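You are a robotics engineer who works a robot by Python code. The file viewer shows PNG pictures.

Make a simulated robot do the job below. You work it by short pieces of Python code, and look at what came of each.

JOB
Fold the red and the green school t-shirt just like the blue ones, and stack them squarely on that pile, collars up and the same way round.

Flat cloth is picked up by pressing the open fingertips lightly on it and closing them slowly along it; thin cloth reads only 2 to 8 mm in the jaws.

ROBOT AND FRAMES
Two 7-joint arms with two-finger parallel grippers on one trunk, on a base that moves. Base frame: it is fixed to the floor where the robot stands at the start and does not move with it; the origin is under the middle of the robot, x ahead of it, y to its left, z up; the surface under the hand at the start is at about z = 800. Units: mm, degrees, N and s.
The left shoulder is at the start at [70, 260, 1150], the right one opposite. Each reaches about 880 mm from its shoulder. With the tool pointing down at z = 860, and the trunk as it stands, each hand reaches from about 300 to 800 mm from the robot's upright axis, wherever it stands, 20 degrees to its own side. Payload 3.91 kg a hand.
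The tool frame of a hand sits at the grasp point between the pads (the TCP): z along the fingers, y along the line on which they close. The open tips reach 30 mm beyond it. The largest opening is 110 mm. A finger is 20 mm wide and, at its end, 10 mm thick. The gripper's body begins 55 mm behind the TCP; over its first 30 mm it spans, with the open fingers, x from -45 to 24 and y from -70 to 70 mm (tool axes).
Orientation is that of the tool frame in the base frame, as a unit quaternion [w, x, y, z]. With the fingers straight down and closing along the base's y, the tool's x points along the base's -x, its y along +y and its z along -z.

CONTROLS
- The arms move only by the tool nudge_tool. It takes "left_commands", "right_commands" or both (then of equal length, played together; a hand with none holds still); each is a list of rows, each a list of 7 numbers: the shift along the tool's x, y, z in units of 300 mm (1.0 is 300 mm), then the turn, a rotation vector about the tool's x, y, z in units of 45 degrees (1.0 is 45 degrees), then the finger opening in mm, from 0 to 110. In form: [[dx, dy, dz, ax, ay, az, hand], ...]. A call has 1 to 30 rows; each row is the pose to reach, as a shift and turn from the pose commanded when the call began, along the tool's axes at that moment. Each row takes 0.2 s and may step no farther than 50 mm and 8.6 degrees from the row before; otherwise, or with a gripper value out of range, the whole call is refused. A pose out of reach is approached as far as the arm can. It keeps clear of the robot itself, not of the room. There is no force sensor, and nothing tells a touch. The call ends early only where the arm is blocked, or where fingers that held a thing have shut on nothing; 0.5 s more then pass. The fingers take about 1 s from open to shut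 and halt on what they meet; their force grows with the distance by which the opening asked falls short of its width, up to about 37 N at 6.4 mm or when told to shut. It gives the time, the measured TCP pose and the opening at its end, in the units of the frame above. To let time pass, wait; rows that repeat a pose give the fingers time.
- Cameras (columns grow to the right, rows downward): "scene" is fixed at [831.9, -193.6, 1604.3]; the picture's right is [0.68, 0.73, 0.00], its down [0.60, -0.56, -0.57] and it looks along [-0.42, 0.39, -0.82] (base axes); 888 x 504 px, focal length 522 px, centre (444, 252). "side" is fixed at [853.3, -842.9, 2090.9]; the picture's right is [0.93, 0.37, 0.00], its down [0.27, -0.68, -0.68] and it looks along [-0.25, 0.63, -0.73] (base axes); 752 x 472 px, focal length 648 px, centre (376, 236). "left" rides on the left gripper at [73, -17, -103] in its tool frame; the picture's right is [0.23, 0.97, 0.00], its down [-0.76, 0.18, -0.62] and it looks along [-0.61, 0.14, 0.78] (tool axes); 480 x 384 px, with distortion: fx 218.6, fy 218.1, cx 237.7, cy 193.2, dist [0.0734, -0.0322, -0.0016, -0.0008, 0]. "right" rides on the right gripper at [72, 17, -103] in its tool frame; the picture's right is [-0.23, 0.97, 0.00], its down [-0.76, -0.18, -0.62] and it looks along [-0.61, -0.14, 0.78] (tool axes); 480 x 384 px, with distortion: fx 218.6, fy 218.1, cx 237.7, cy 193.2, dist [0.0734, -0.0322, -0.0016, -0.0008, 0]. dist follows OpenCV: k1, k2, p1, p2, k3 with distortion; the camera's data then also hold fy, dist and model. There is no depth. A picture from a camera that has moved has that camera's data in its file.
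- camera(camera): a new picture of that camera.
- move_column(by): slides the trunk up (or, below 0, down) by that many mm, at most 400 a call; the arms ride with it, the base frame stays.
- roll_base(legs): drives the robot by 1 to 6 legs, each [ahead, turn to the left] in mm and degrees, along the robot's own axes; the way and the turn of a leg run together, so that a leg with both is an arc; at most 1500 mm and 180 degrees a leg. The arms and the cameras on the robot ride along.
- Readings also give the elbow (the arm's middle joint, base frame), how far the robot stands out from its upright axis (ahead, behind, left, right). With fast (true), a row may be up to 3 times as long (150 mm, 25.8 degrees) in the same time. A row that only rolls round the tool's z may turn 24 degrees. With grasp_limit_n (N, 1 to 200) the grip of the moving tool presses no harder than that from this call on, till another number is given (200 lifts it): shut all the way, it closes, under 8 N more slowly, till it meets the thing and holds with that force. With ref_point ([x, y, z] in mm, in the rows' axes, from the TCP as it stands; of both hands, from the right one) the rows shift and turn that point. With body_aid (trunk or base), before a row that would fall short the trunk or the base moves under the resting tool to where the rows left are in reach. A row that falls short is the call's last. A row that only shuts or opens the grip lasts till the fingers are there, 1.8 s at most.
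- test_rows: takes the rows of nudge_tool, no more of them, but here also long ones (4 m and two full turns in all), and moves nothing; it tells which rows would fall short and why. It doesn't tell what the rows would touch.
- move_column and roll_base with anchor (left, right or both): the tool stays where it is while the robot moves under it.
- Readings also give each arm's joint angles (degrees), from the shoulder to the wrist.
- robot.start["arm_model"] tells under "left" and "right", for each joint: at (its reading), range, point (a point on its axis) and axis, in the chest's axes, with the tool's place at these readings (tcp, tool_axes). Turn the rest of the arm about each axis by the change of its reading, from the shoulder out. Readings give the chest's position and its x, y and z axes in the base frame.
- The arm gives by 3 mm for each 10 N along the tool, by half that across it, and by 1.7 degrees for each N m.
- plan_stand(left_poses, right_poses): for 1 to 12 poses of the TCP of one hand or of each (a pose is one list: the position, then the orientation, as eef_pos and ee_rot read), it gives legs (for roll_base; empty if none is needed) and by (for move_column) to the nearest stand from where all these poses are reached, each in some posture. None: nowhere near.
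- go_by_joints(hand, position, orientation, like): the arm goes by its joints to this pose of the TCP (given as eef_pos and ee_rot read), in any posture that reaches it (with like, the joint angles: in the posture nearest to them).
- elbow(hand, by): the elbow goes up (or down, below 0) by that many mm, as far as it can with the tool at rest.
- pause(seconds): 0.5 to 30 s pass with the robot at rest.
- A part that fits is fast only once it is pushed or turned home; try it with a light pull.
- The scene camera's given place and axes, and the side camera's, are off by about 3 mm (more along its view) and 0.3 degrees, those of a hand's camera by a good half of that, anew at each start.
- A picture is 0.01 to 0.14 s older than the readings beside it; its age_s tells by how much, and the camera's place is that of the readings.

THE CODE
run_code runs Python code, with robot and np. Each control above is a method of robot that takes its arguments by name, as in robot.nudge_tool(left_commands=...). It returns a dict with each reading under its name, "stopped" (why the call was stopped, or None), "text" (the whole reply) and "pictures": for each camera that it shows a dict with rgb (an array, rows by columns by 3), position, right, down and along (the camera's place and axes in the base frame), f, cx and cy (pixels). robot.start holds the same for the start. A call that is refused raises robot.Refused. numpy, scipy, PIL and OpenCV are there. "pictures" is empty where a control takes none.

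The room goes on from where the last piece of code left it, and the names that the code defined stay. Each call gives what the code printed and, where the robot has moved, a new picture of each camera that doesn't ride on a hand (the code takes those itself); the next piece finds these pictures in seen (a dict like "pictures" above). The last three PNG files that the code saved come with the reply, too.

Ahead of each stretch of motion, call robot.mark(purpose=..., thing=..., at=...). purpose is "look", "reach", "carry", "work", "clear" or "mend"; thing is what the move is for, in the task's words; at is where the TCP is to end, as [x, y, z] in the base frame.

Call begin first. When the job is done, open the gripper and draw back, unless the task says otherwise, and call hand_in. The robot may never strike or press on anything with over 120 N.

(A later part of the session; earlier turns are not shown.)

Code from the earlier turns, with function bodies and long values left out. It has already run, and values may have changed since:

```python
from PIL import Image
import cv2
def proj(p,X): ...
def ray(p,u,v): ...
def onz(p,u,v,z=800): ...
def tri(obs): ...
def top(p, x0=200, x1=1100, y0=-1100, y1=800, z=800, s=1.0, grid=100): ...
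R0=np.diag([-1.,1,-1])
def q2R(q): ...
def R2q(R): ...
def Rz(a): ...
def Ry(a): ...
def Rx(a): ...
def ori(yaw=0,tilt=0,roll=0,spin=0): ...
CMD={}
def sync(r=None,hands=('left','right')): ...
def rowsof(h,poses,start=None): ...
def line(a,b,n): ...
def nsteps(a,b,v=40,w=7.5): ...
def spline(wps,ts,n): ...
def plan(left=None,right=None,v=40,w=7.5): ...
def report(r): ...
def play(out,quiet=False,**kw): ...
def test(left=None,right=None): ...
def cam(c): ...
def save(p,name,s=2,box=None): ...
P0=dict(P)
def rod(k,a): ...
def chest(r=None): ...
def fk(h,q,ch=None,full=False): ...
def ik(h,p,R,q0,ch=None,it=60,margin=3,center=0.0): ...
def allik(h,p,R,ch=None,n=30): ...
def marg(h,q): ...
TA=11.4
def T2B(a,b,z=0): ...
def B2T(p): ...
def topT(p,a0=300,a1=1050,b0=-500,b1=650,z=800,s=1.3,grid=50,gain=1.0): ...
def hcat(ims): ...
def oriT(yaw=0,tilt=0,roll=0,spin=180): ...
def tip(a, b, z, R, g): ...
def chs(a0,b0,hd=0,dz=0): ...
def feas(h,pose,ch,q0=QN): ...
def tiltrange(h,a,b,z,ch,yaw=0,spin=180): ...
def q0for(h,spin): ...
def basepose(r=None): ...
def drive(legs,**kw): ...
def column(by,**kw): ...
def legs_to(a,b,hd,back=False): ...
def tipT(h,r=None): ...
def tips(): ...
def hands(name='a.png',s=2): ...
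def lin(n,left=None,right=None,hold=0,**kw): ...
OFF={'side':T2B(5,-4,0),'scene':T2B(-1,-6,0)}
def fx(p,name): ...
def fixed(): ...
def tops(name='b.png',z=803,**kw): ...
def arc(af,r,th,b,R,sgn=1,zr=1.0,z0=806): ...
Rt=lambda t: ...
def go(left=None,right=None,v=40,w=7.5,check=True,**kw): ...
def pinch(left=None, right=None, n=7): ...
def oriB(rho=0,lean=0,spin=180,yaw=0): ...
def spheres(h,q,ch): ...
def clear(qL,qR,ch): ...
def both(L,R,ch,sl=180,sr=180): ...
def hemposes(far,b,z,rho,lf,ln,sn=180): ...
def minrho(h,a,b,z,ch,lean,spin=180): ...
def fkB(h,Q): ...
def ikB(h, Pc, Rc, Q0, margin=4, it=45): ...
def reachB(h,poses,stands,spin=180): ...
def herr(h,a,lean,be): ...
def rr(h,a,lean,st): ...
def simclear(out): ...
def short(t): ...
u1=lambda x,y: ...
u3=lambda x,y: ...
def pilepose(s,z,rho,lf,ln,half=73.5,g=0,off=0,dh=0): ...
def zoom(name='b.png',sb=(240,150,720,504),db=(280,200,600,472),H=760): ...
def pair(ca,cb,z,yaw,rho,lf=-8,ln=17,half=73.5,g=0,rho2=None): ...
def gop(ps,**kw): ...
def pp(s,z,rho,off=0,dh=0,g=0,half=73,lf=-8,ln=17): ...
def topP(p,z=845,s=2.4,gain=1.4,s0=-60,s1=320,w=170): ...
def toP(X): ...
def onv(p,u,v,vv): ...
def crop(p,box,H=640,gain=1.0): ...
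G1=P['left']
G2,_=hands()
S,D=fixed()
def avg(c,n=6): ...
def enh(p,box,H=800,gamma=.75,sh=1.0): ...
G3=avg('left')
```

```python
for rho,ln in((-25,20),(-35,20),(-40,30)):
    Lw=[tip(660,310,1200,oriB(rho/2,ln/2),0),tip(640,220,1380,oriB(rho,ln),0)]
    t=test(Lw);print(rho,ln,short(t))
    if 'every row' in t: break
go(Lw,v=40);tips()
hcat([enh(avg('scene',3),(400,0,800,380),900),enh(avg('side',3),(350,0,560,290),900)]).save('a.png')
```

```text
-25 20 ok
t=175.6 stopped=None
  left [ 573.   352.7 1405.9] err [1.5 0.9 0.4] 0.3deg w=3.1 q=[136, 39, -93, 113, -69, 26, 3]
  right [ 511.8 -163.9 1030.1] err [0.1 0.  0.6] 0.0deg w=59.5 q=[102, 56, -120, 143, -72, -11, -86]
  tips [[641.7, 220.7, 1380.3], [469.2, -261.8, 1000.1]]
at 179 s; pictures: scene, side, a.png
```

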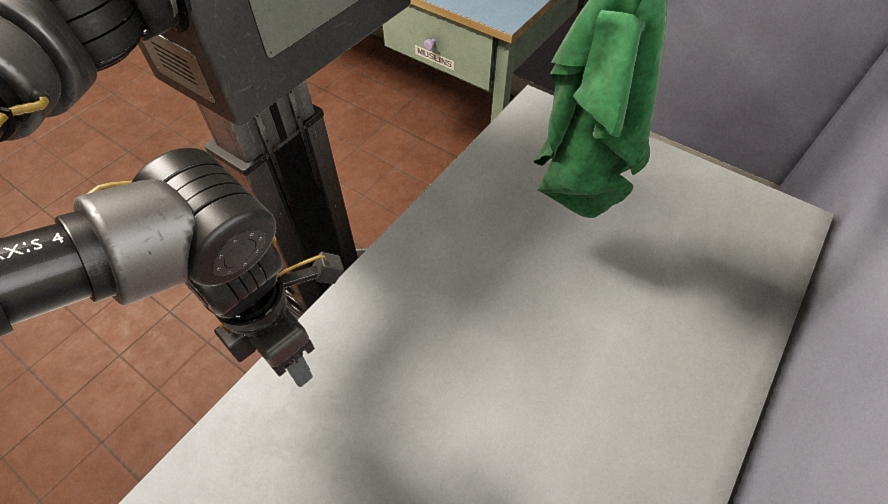

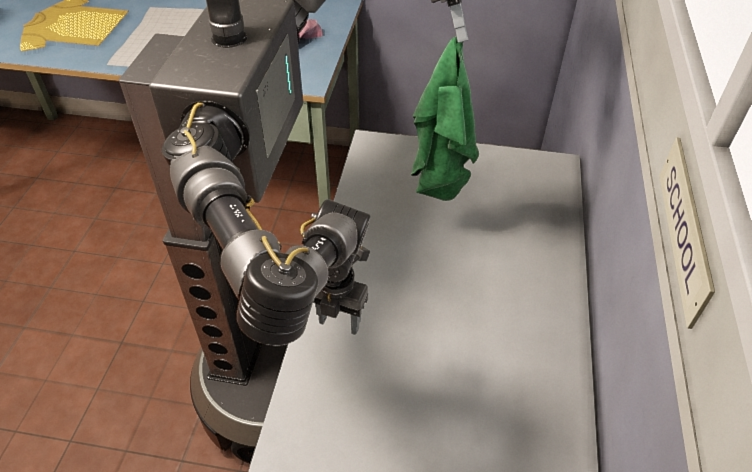

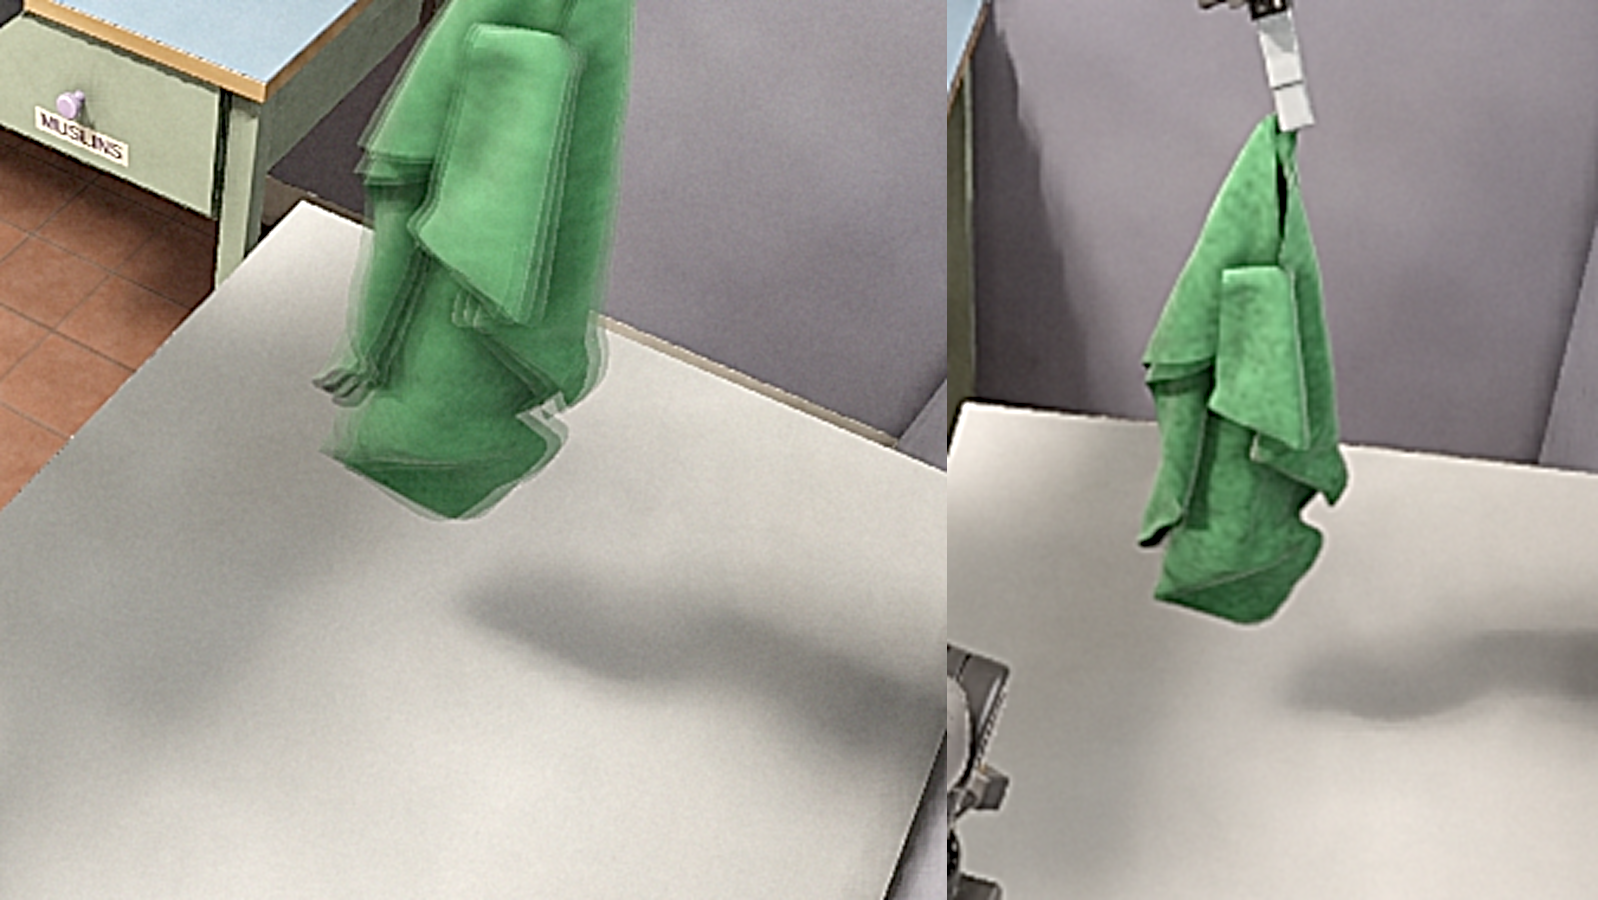

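```python
S=avg('scene',4);D=avg('side',4);Lc=avg('left',2)
hcat([enh(S,(510,0,690,230),920),enh(D,(400,25,500,215),920)]).save('a.png')
enh(Lc,(0,0,480,260),800).save('b.png')
```

```text
at 179 s; pictures: a.png, b.png
```

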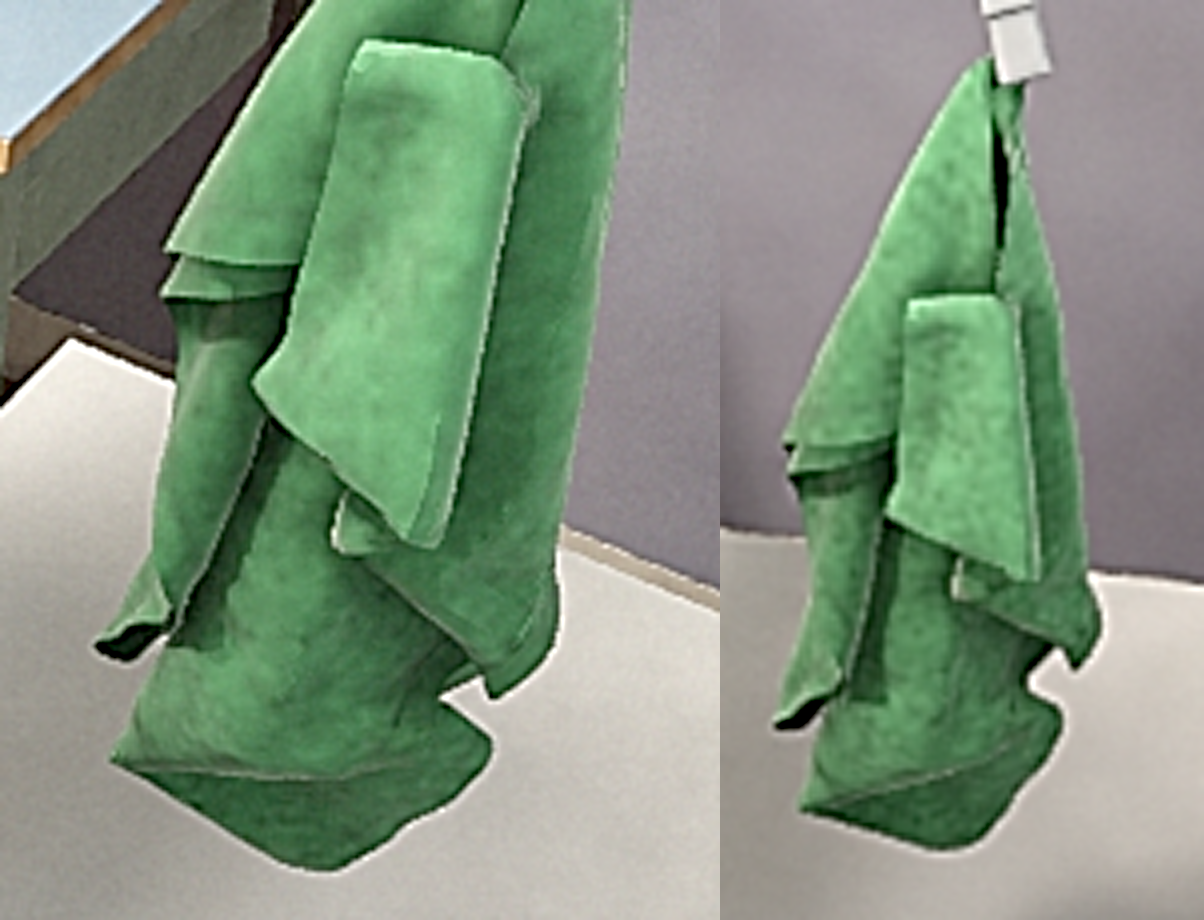

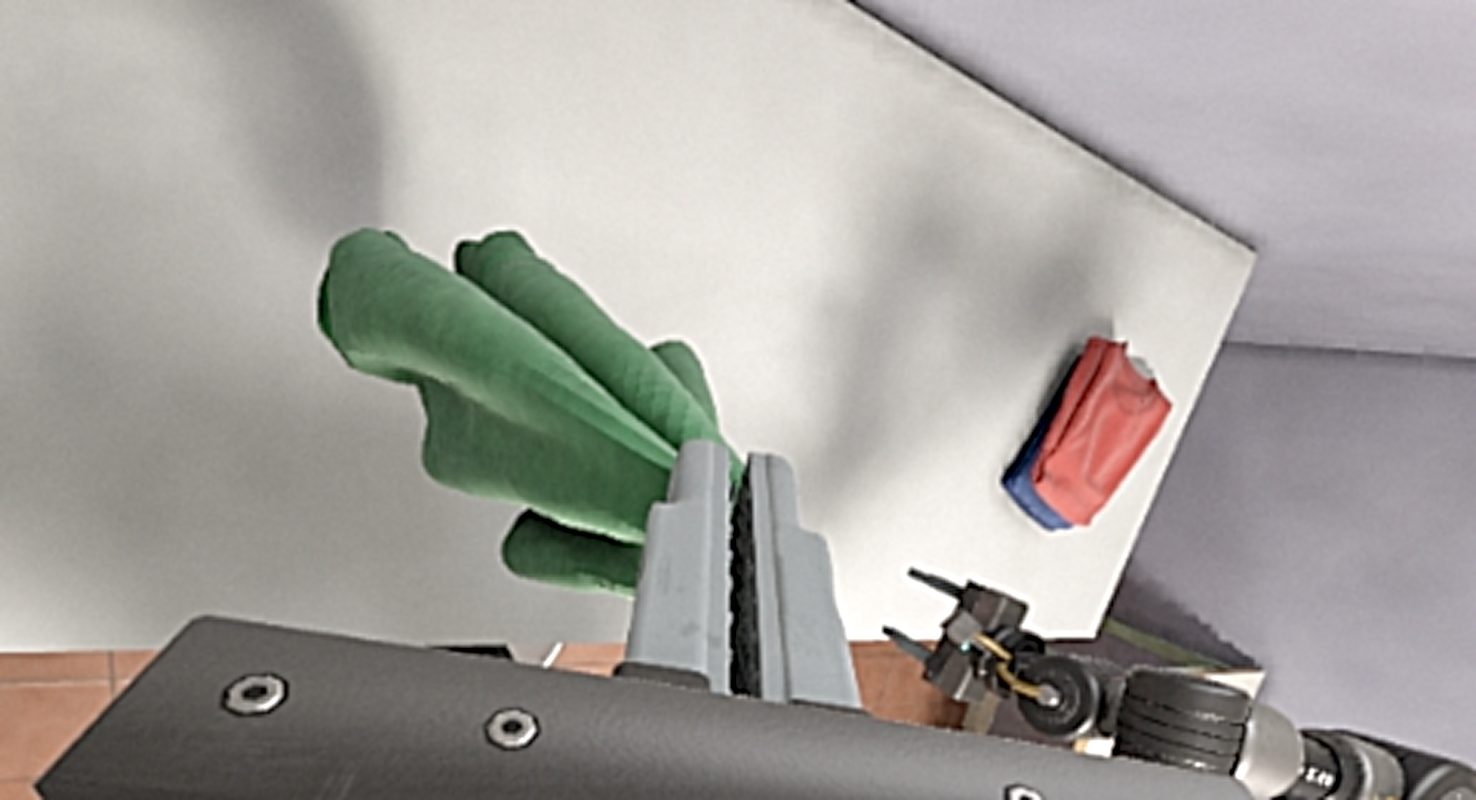

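```python
sS=lambda x,y:(S,510+x/4,y/4);sD=lambda x,y:(D,400+(x-720)/4.842,25+y/4.842)
g=tipT('left')
for nm,a,b in(('pleatL',(165,250),(785,445)),('tongueTopL',(362,42),(907,298)),('tongueTopR',(520,80),(1015,305)),('tongueL',(254,380),(888,510)),('tongueBot',(440,545),(1038,578)),('leftcuff',(97,645),(775,722)),('botL',(112,757),(800,808)),('bottom',(330,870),(950,850)),('botR',(493,748),(1062,715)),('rightTip',(494,698),(1075,670)),('small',(340,550),(957,598))):
    X,e=tri([sS(*a),sD(*b)]);t=B2T(X);print(nm,t.round(0),'dist',round(np.linalg.norm(t-g)),e)
```

```text
pleatL [ 549.  192. 1198.] dist 206 [array([ 0.2, -0.4]), array([-0.1,  0.2])]
tongueTopL [ 600.  178. 1293.] dist 105 [array([ 1.2, -1.6]), array([-0.4,  0.9])]
tongueTopR [ 648.  163. 1306.] dist 94 [array([ 1.2, -1.3]), array([-0.4,  0.7])]
tongueL [ 602.  151. 1199.] dist 199 [array([ 0.3, -0.7]), array([-0.1,  0.4])]
tongueBot [ 674.  140. 1179.] dist 220 [array([ 0.1, -0.3]), array([-0. ,  0.2])]
leftcuff [ 552.  193. 1024.] dist 368 [array([ 0.1, -0.9]), array([0.1, 0.5])]
botL [567. 195. 966.] dist 422 [array([-0. , -0.2]), array([0. , 0.1])]
bottom [645. 290. 857.] dist 528 [array([-0.3, -1.2]), array([0.4, 0.7])]
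botR [695. 264. 991.] dist 395 [array([0. , 0.2]), array([-0.1, -0.1])]
rightTip [ 697.  196. 1079.] dist 307 [array([ 0. , -0.1]), array([-0. ,  0.1])]
small [ 637.  172. 1135.] dist 250 [array([ 0.2, -1. ]), array([0. , 0.6])]
at 179 s; pictures: none, as the robot has not moved
```

```python
def aim(az,el,camside=0):
    # fingers toward table heading az, el degrees below level; camside 0: camera on top
    return Rz(TA+az)@Ry(-(90-el))@Rz(180+camside)@R0
for az,el,p in((90,15,(600,-40,1230)),(70,15,(540,-40,1230)),(60,20,(500,-20,1230)),(70,25,(540,-40,1260)),(90,25,(600,-40,1260))):
    T=tip(*p,aim(az,el),70)
    print(az,el,short(test(right=[T])),[np.round(q).astype(int).tolist() for q in allik('right',T[0],T[1],n=12)])
```

```text
90 15 ok [[73, 60, -71, 121, -28, 28, -104], [-56, 134, 26, 121, 28, 28, -95]]
70 15 row 1: joint 3, 4 at its end (1 is at the shoulder); short by 227.0 mm and 58.0 degrees; the la []
60 20 row 1: joint 3, 4 at its end (1 is at the shoulder); short by 281.0 mm and 67.0 degrees; the la []
70 25 row 1: joint 3, 4 at its end (1 is at the shoulder); short by 269.0 mm and 55.0 degrees; the la []
90 25 ok [[85, 57, -72, 121, -39, 27, -97], [-48, 133, 33, 122, 11, 28, -90]]
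at 179 s; pictures: scene, side
```

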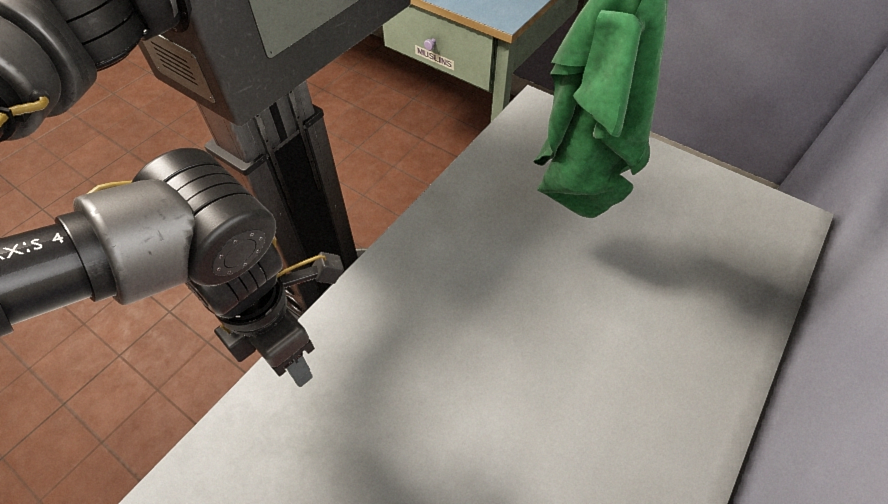

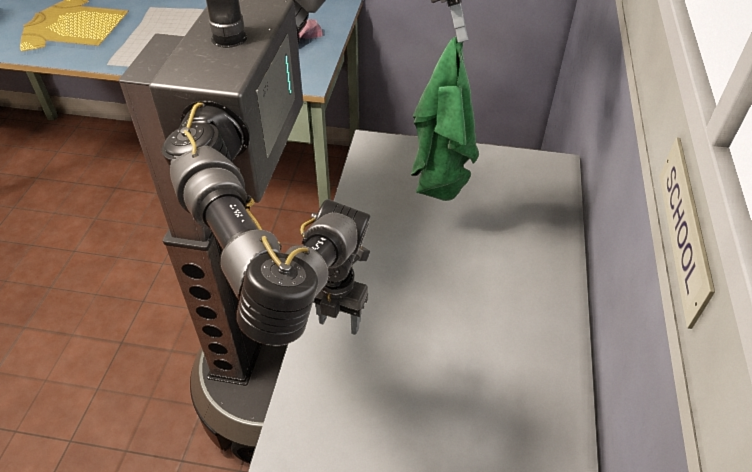

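```python
def shake(h,offs):
    p,R,g=CMD[h];out={h:[(p+T2B(*o),R,g) for o in offs]}
    t=robot.test_rows(**{h+'_commands':rowsof(h,out[h])})['text']
    if 'every row' not in t: raise RuntimeError(t)
    return play(out,fast=True)
shake('left',[(0,0,50),(0,-20,-80),(0,20,55),(0,-20,-80),(0,20,55),(0,-20,-80),(0,0,0),(0,0,0)])
r=robot.pause(seconds=1.5)
S=avg('scene',2);D=avg('side',2)
hcat([enh(S,(490,0,710,260),920),enh(D,(390,15,510,235),920)]).save('a.png')
```

```text
t=181.5 stopped=None
  left [ 572.   353.3 1405.6] err [0.5 1.5 0.1] 0.4deg w=3.1 q=[138, 39, -97, 114, -66, 27, 4]
  right [ 511.9 -163.7 1030.1] err [0.2 0.2 0.6] 0.0deg w=59.5 q=[102, 56, -120, 143, -72, -11, -86]
at 184 s; pictures: scene, side, a.png
```

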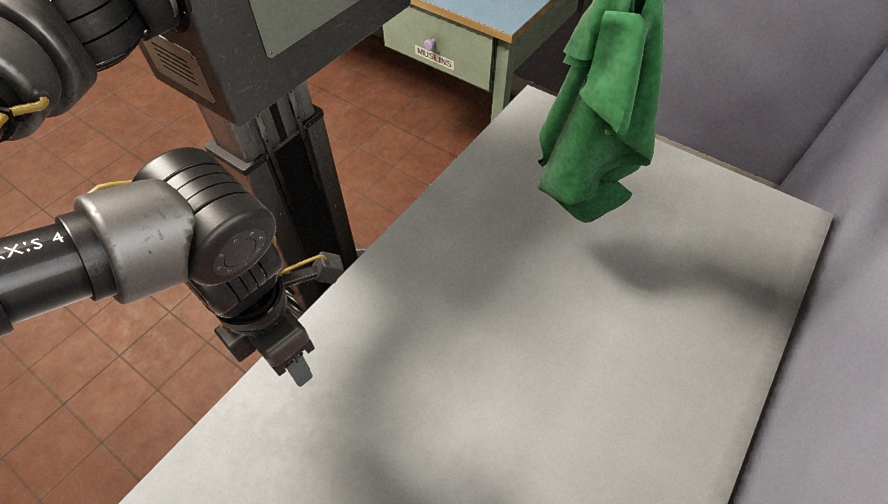

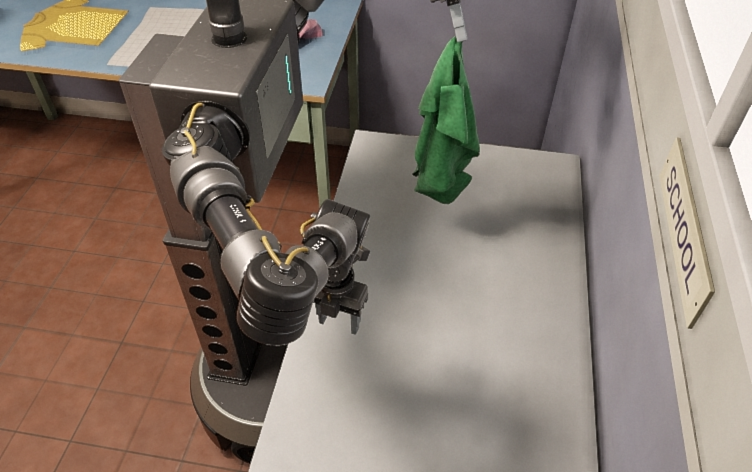

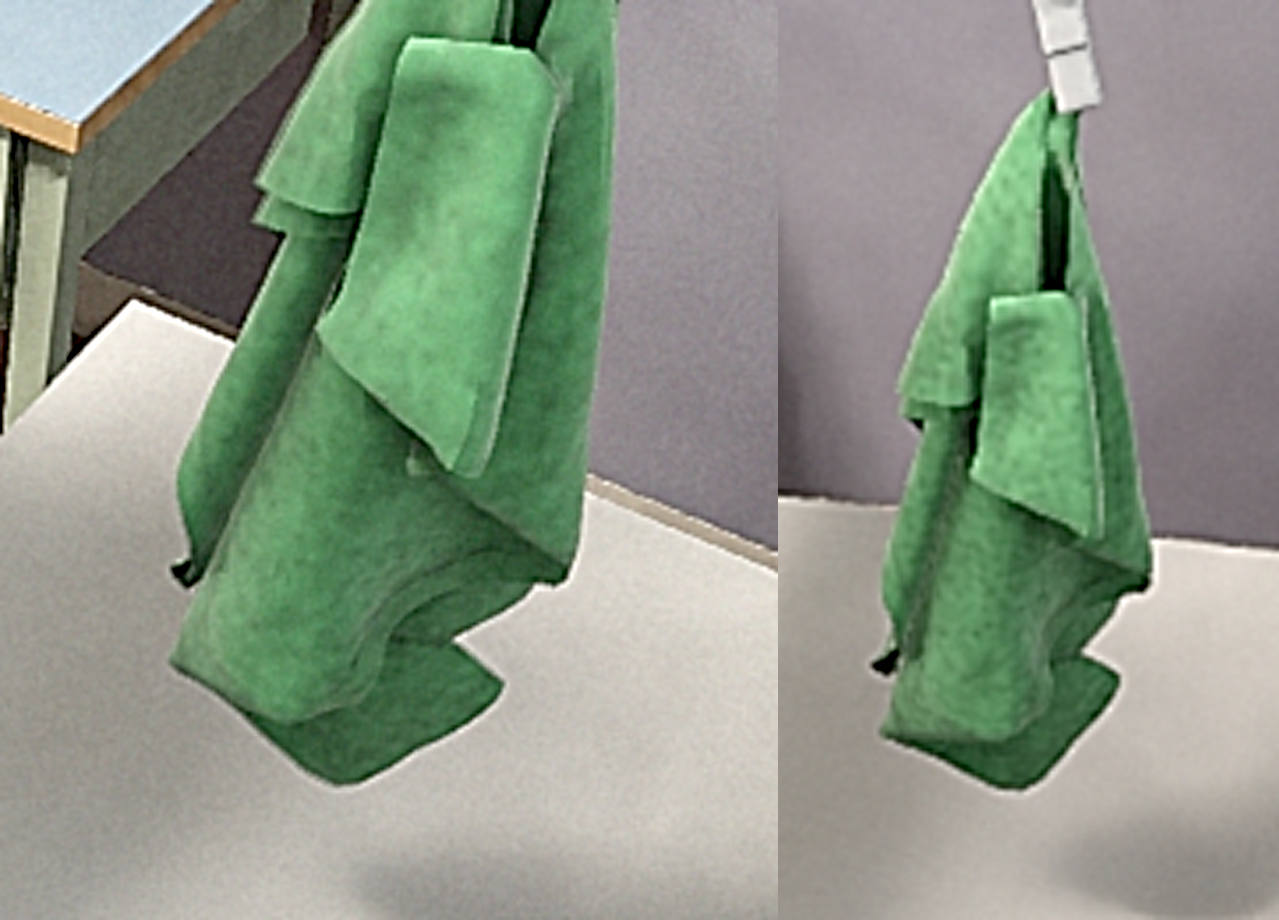

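```python
robot.mark(purpose='reach',thing='green t-shirt, second hold',at=T2B(620,100,1200).tolist())
go(right=[tip(540,-200,1100,aim(90,55),85),tip(625,-30,1225,aim(90,12),110)]);tips()
H1=avg('right',3)
enh(H1,(60,0,420,230),1000).rotate(180).save('a.png')
```

```text
t=186.9 stopped=None
  left [ 571.6  353.6 1405.7] err [0.1 1.8 0.2] 0.3deg w=3.1 q=[138, 39, -97, 114, -66, 27, 4]
  right [ 623.3   66.2 1233. ] err [-1.1  0.8  1.8] 0.2deg w=109.9 q=[89, 57, -98, 116, -9, 30, -102]
  tips [[640.5, 221.8, 1380.1], [624.1, -29.0, 1226.7]]
at 188 s; pictures: scene, side, a.png
```

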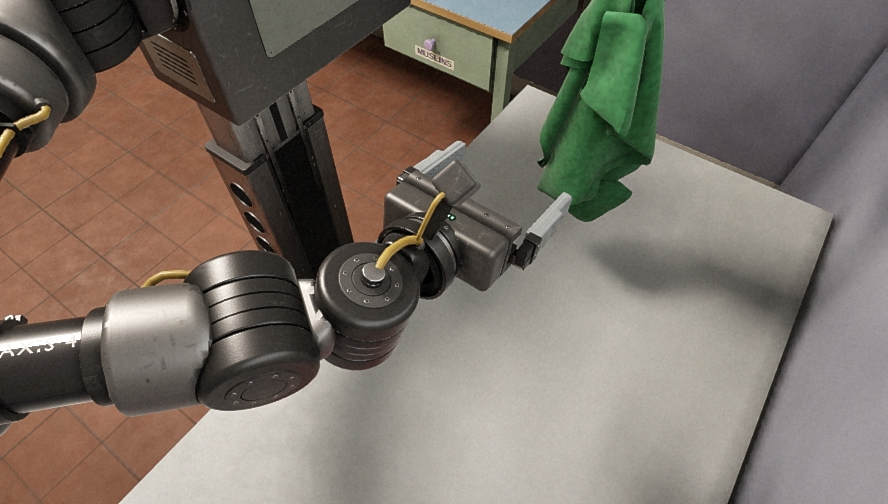

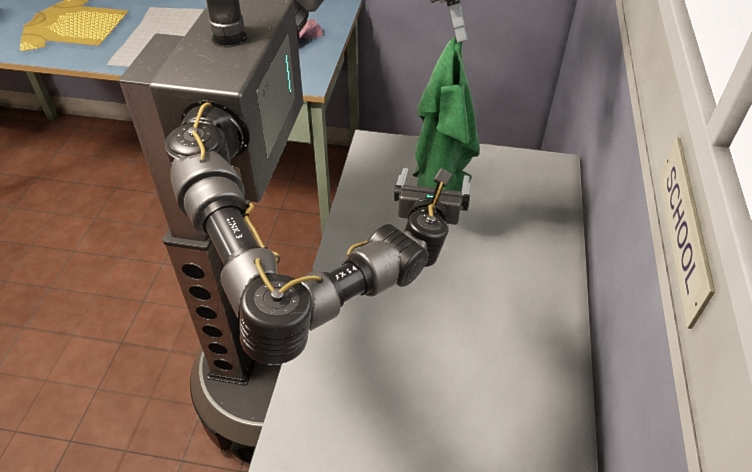

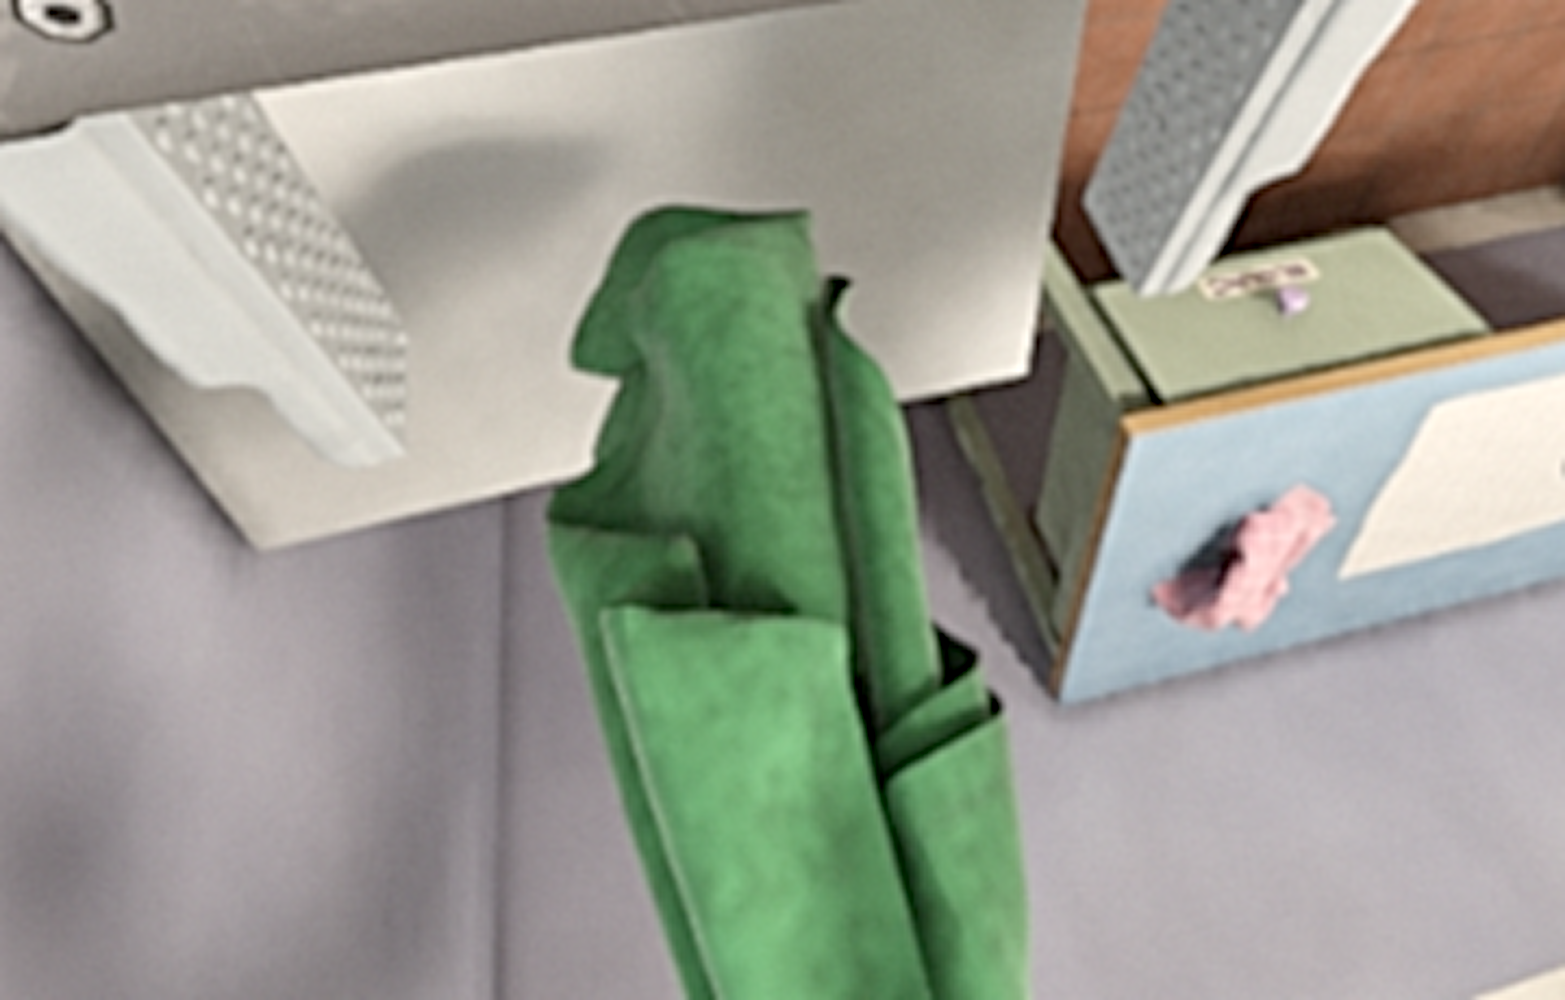

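```python
go(right=[tip(630,50,1030,aim(90,5),110)]);tips()
H2=avg('right',4);S=avg('scene',3)
hcat([enh(H2,(120,0,380,200),900,sh=1.3),enh(H1,(150,0,330,200),900)]).save('a.png')
```

```text
t=190.2 stopped=None
  left [ 571.   352.7 1405.8] err [-0.5  0.9  0.3] 0.3deg w=3.1 q=[138, 39, -97, 114, -66, 27, 4]
  right [ 613.2  144.8 1034.3] err [-0.4  0.6  1.7] 0.3deg w=109.9 q=[64, 40, -104, 96, 8, 31, -121]
  tips [[639.7, 221.1, 1380.2], [629.8, 50.6, 1031.7]]
at 190 s; pictures: scene, side, a.png
```

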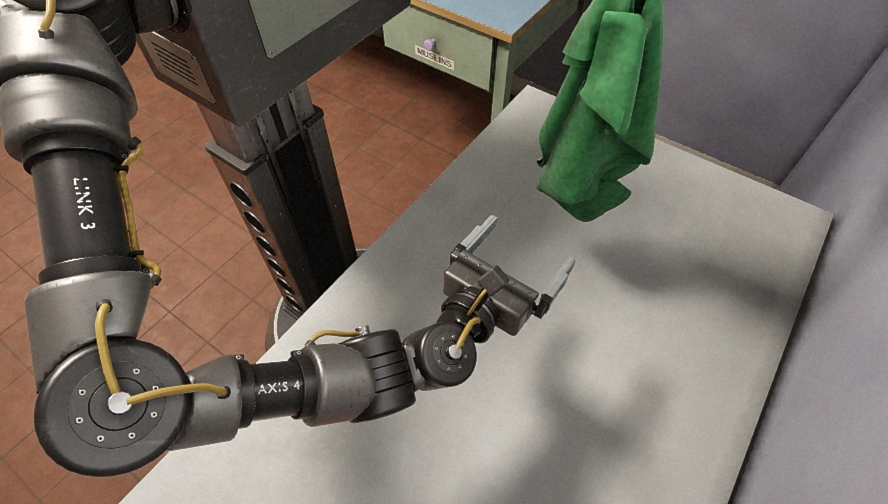

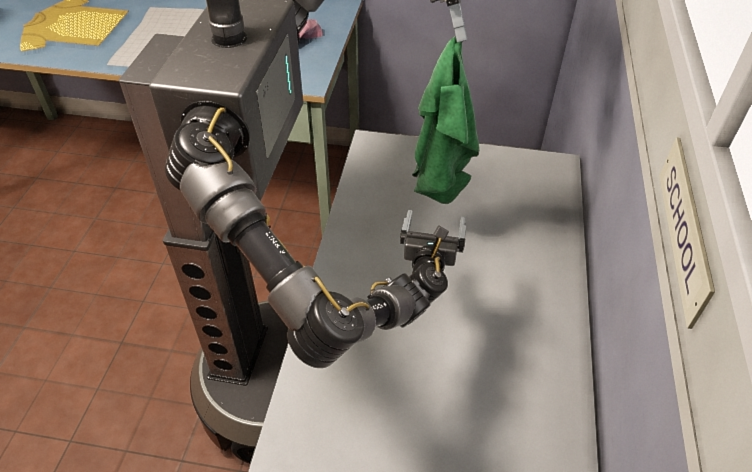

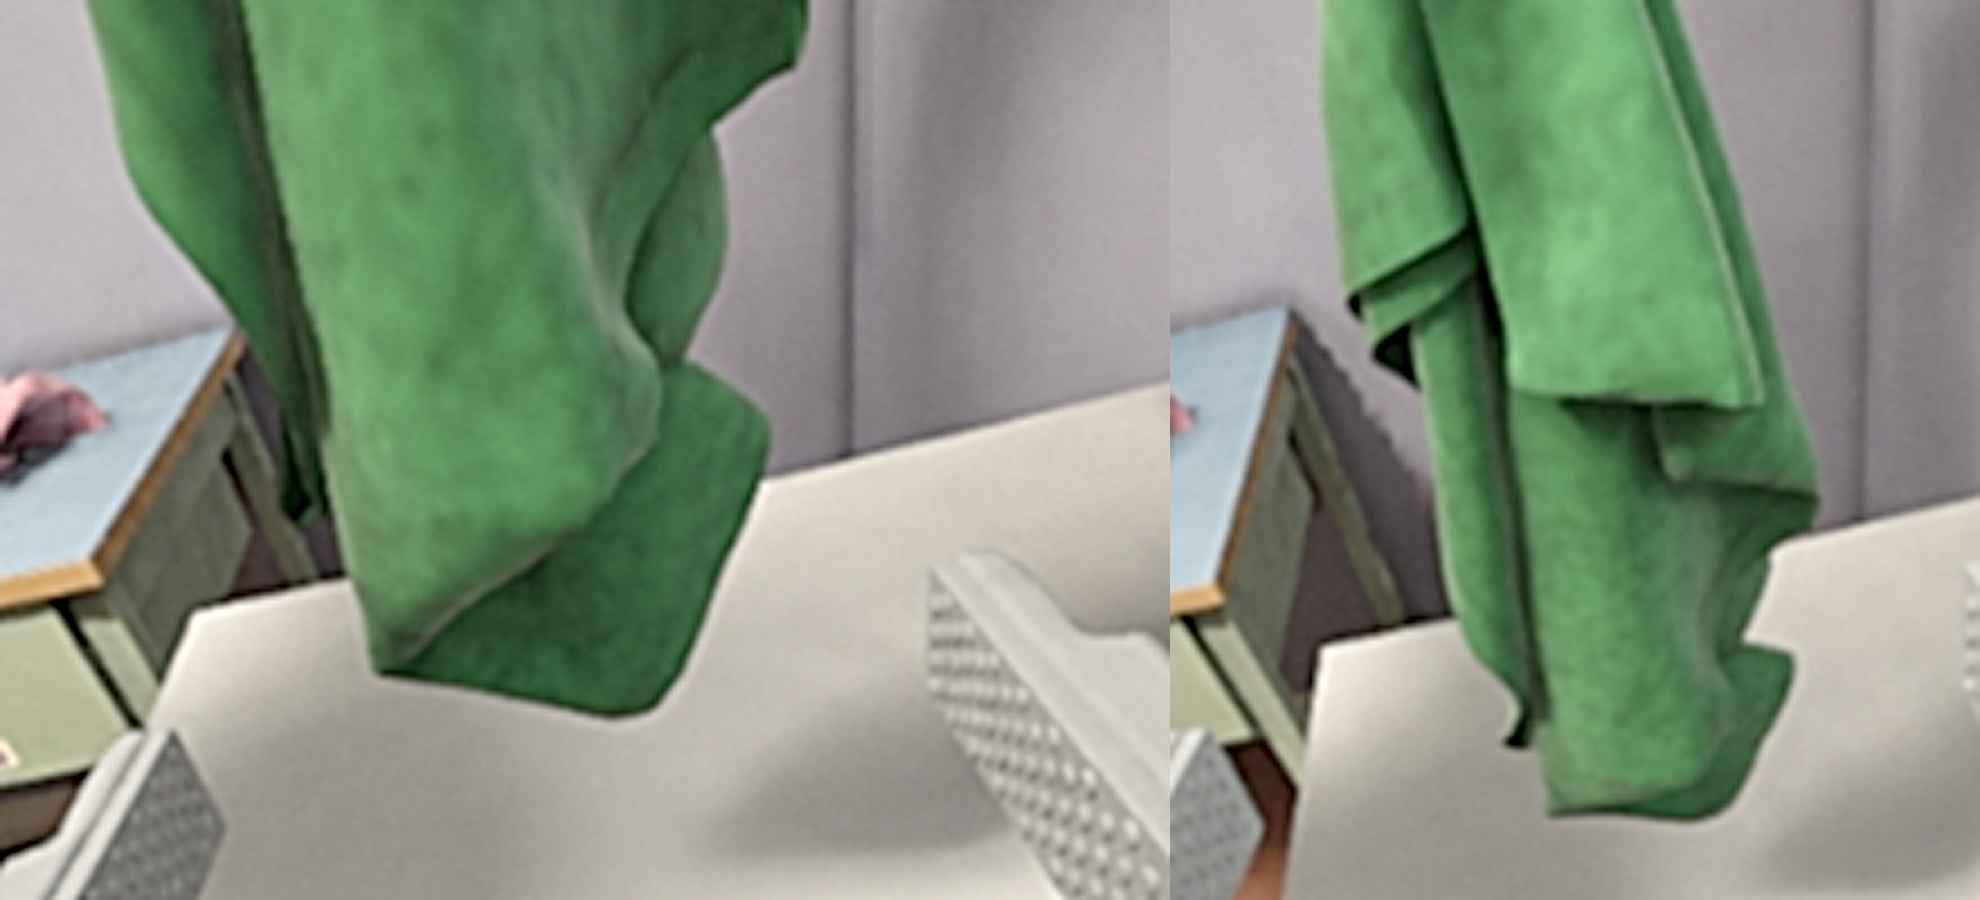

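```python
h2=lambda x,y:(H2,120+x/4.5-.4,y/4.5-.4);h1=lambda x,y:(H1,150+(x-1170)/4.5-.4,y/4.5-.4);sS=lambda x,y:(S,490+x/3.538,y/3.538)
for nm,o in(('shoulder',[h2(378,670),h1(1548,812),sS(170,662)]),('sleeve tip',[h2(635,714),h1(1700,818),sS(340,785)]),('cuff low',[h2(771,425),h1(1795,657),sS(503,685)]),('armpit',[h2(690,362),h1(1745,642),sS(455,640)]),('collar2',[h2(795,68),h1(1815,520),sS(560,582)]),('dangle',[h2(300,520),h1(1518,745),sS(185,585)]),('tongueBot',[h1(1758,403),sS(485,478)]),('tongueL',[h1(1512,388),sS(320,325)]),('small',[h1(1670,478),sS(410,470)]),('pleatL',[h1(1348,300),sS(258,183)])):
    X,e=tri(o);t=B2T(X);print(nm,t.round(0),'dist',round(np.linalg.norm(t-tipT('left'))),e)
```

```text
shoulder [562. 210. 954.] dist 433 [array([-0.2, -0.3]), array([-0.5,  0.5]), array([1. , 0.3])]
sleeve tip [644. 247. 888.] dist 493 [array([0.8, 1. ]), array([ 0.9, -0.4]), array([-1.6, -1.6])]
cuff low [701. 256. 985.] dist 402 [array([-0.6, -0.9]), array([-0.7,  0.2]), array([1. , 1.2])]
armpit [ 676.  239. 1014.] dist 369 [array([-0.5, -0.5]), array([-0.4,  0.2]), array([0.8, 0.6])]
collar2 [ 707.  232. 1074.] dist 314 [array([ 0.3, -1.4]), array([-1.2,  0.9]), array([1.4, 0.5])]
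dangle [ 561.  206. 1008.] dist 380 [array([ 1.5, -0.7]), array([-0.6,  0.4]), array([-0.4, -0.1])]
tongueBot [ 679.  154. 1172.] dist 223 [array([-0.3, -0.3]), array([0.1, 0.5])]
tongueL [ 604.  173. 1186.] dist 203 [array([-1.8, -0.8]), array([1.2, 1.8])]
small [ 650.  172. 1145.] dist 240 [array([-0.8, -0.7]), array([0.3, 1.2])]
pleatL [ 559.  202. 1210.] dist 189 [array([-1.1, -0.2]), array([0.9, 0.8])]
at 190 s; pictures: none, as the robot has not moved
```

```python
go(left=[tip(640,220,1380,oriB(-25,20,255),0)],right=[tip(630,30,965,aim(90,8),70)],w=7)
robot.pause(seconds=1.0);tips()
H3=avg('right',3);S=avg('scene',3)
hcat([enh(H3,(100,0,400,200),800,sh=1.3),enh(S,(490,0,710,260),800)]).save('a.png')
```

```text
t=193.8 stopped=None
  left [ 573.3  353.1 1405.1] err [ 1.8  1.3 -0.4] 0.2deg w=2.8 q=[134, 39, -91, 113, -70, 26, 78]
  right [618.1 125.9 970.8] err [0.6 1.1 1.6] 0.2deg w=70.0 q=[60, 38, -106, 88, 8, 36, -125]
  tips [[642.0, 220.9, 1379.5], [630.8, 31.0, 966.7]]
at 196 s; pictures: scene, side, a.png
```

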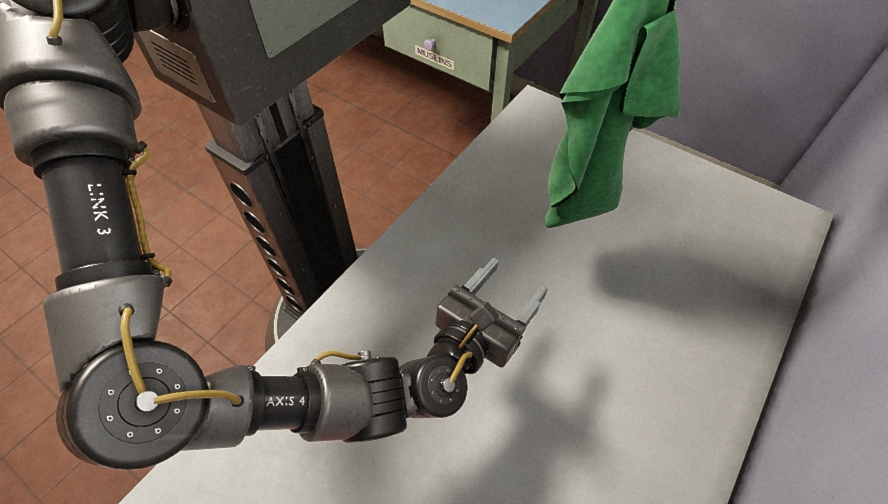

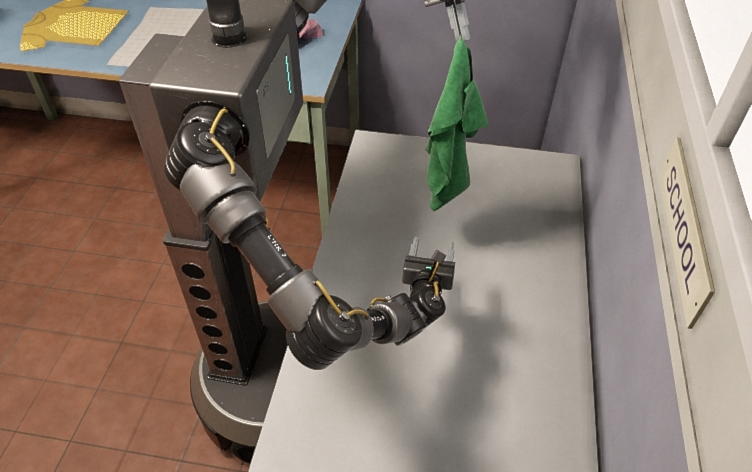

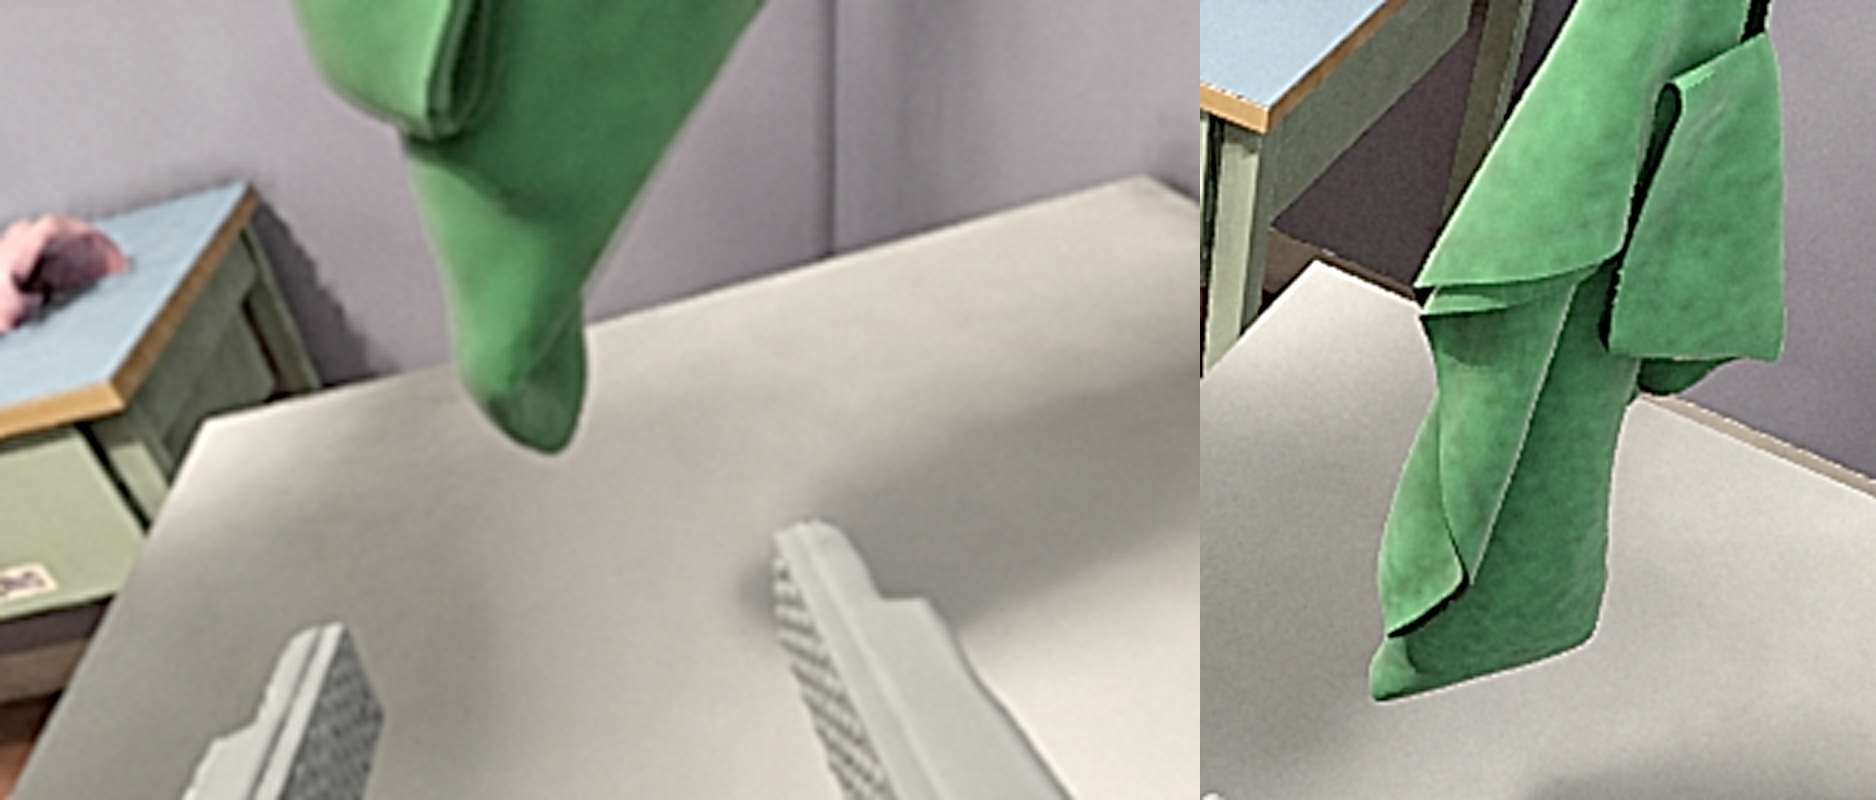

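```python
D=avg('side',2)
X,e=tri([(H3,225,99),(S,548,225.5),(D,433.5,209.5)]);t=B2T(X);print(t.round(0),e)
go(right=[tip(t[0],t[1]-35,t[2]+14,aim(90,8),56)],v=30);tips()
H4=avg('right',2);S=avg('scene',2)
hcat([enh(H4,(100,0,400,200),800,sh=1.3),enh(S,(470,60,690,320),800)]).save('a.png')
```

```text
[617. 144. 961.] [array([-1.9, -0. ]), array([ 0.9, -0.3]), array([0.3, 0.6])]
t=197.3 stopped=None
  left [ 573.2  352.7 1405.1] err [ 1.7  0.9 -0.4] 0.2deg w=2.8 q=[134, 39, -91, 113, -70, 26, 78]
  right [588.6 200.5 980.7] err [-0.2  1.1  1.6] 0.3deg w=56.0 q=[59, 31, -105, 91, 7, 26, -125]
  tips [[641.8, 220.6, 1379.5], [616.6, 109.9, 976.7]]
at 198 s; pictures: scene, side, a.png
```

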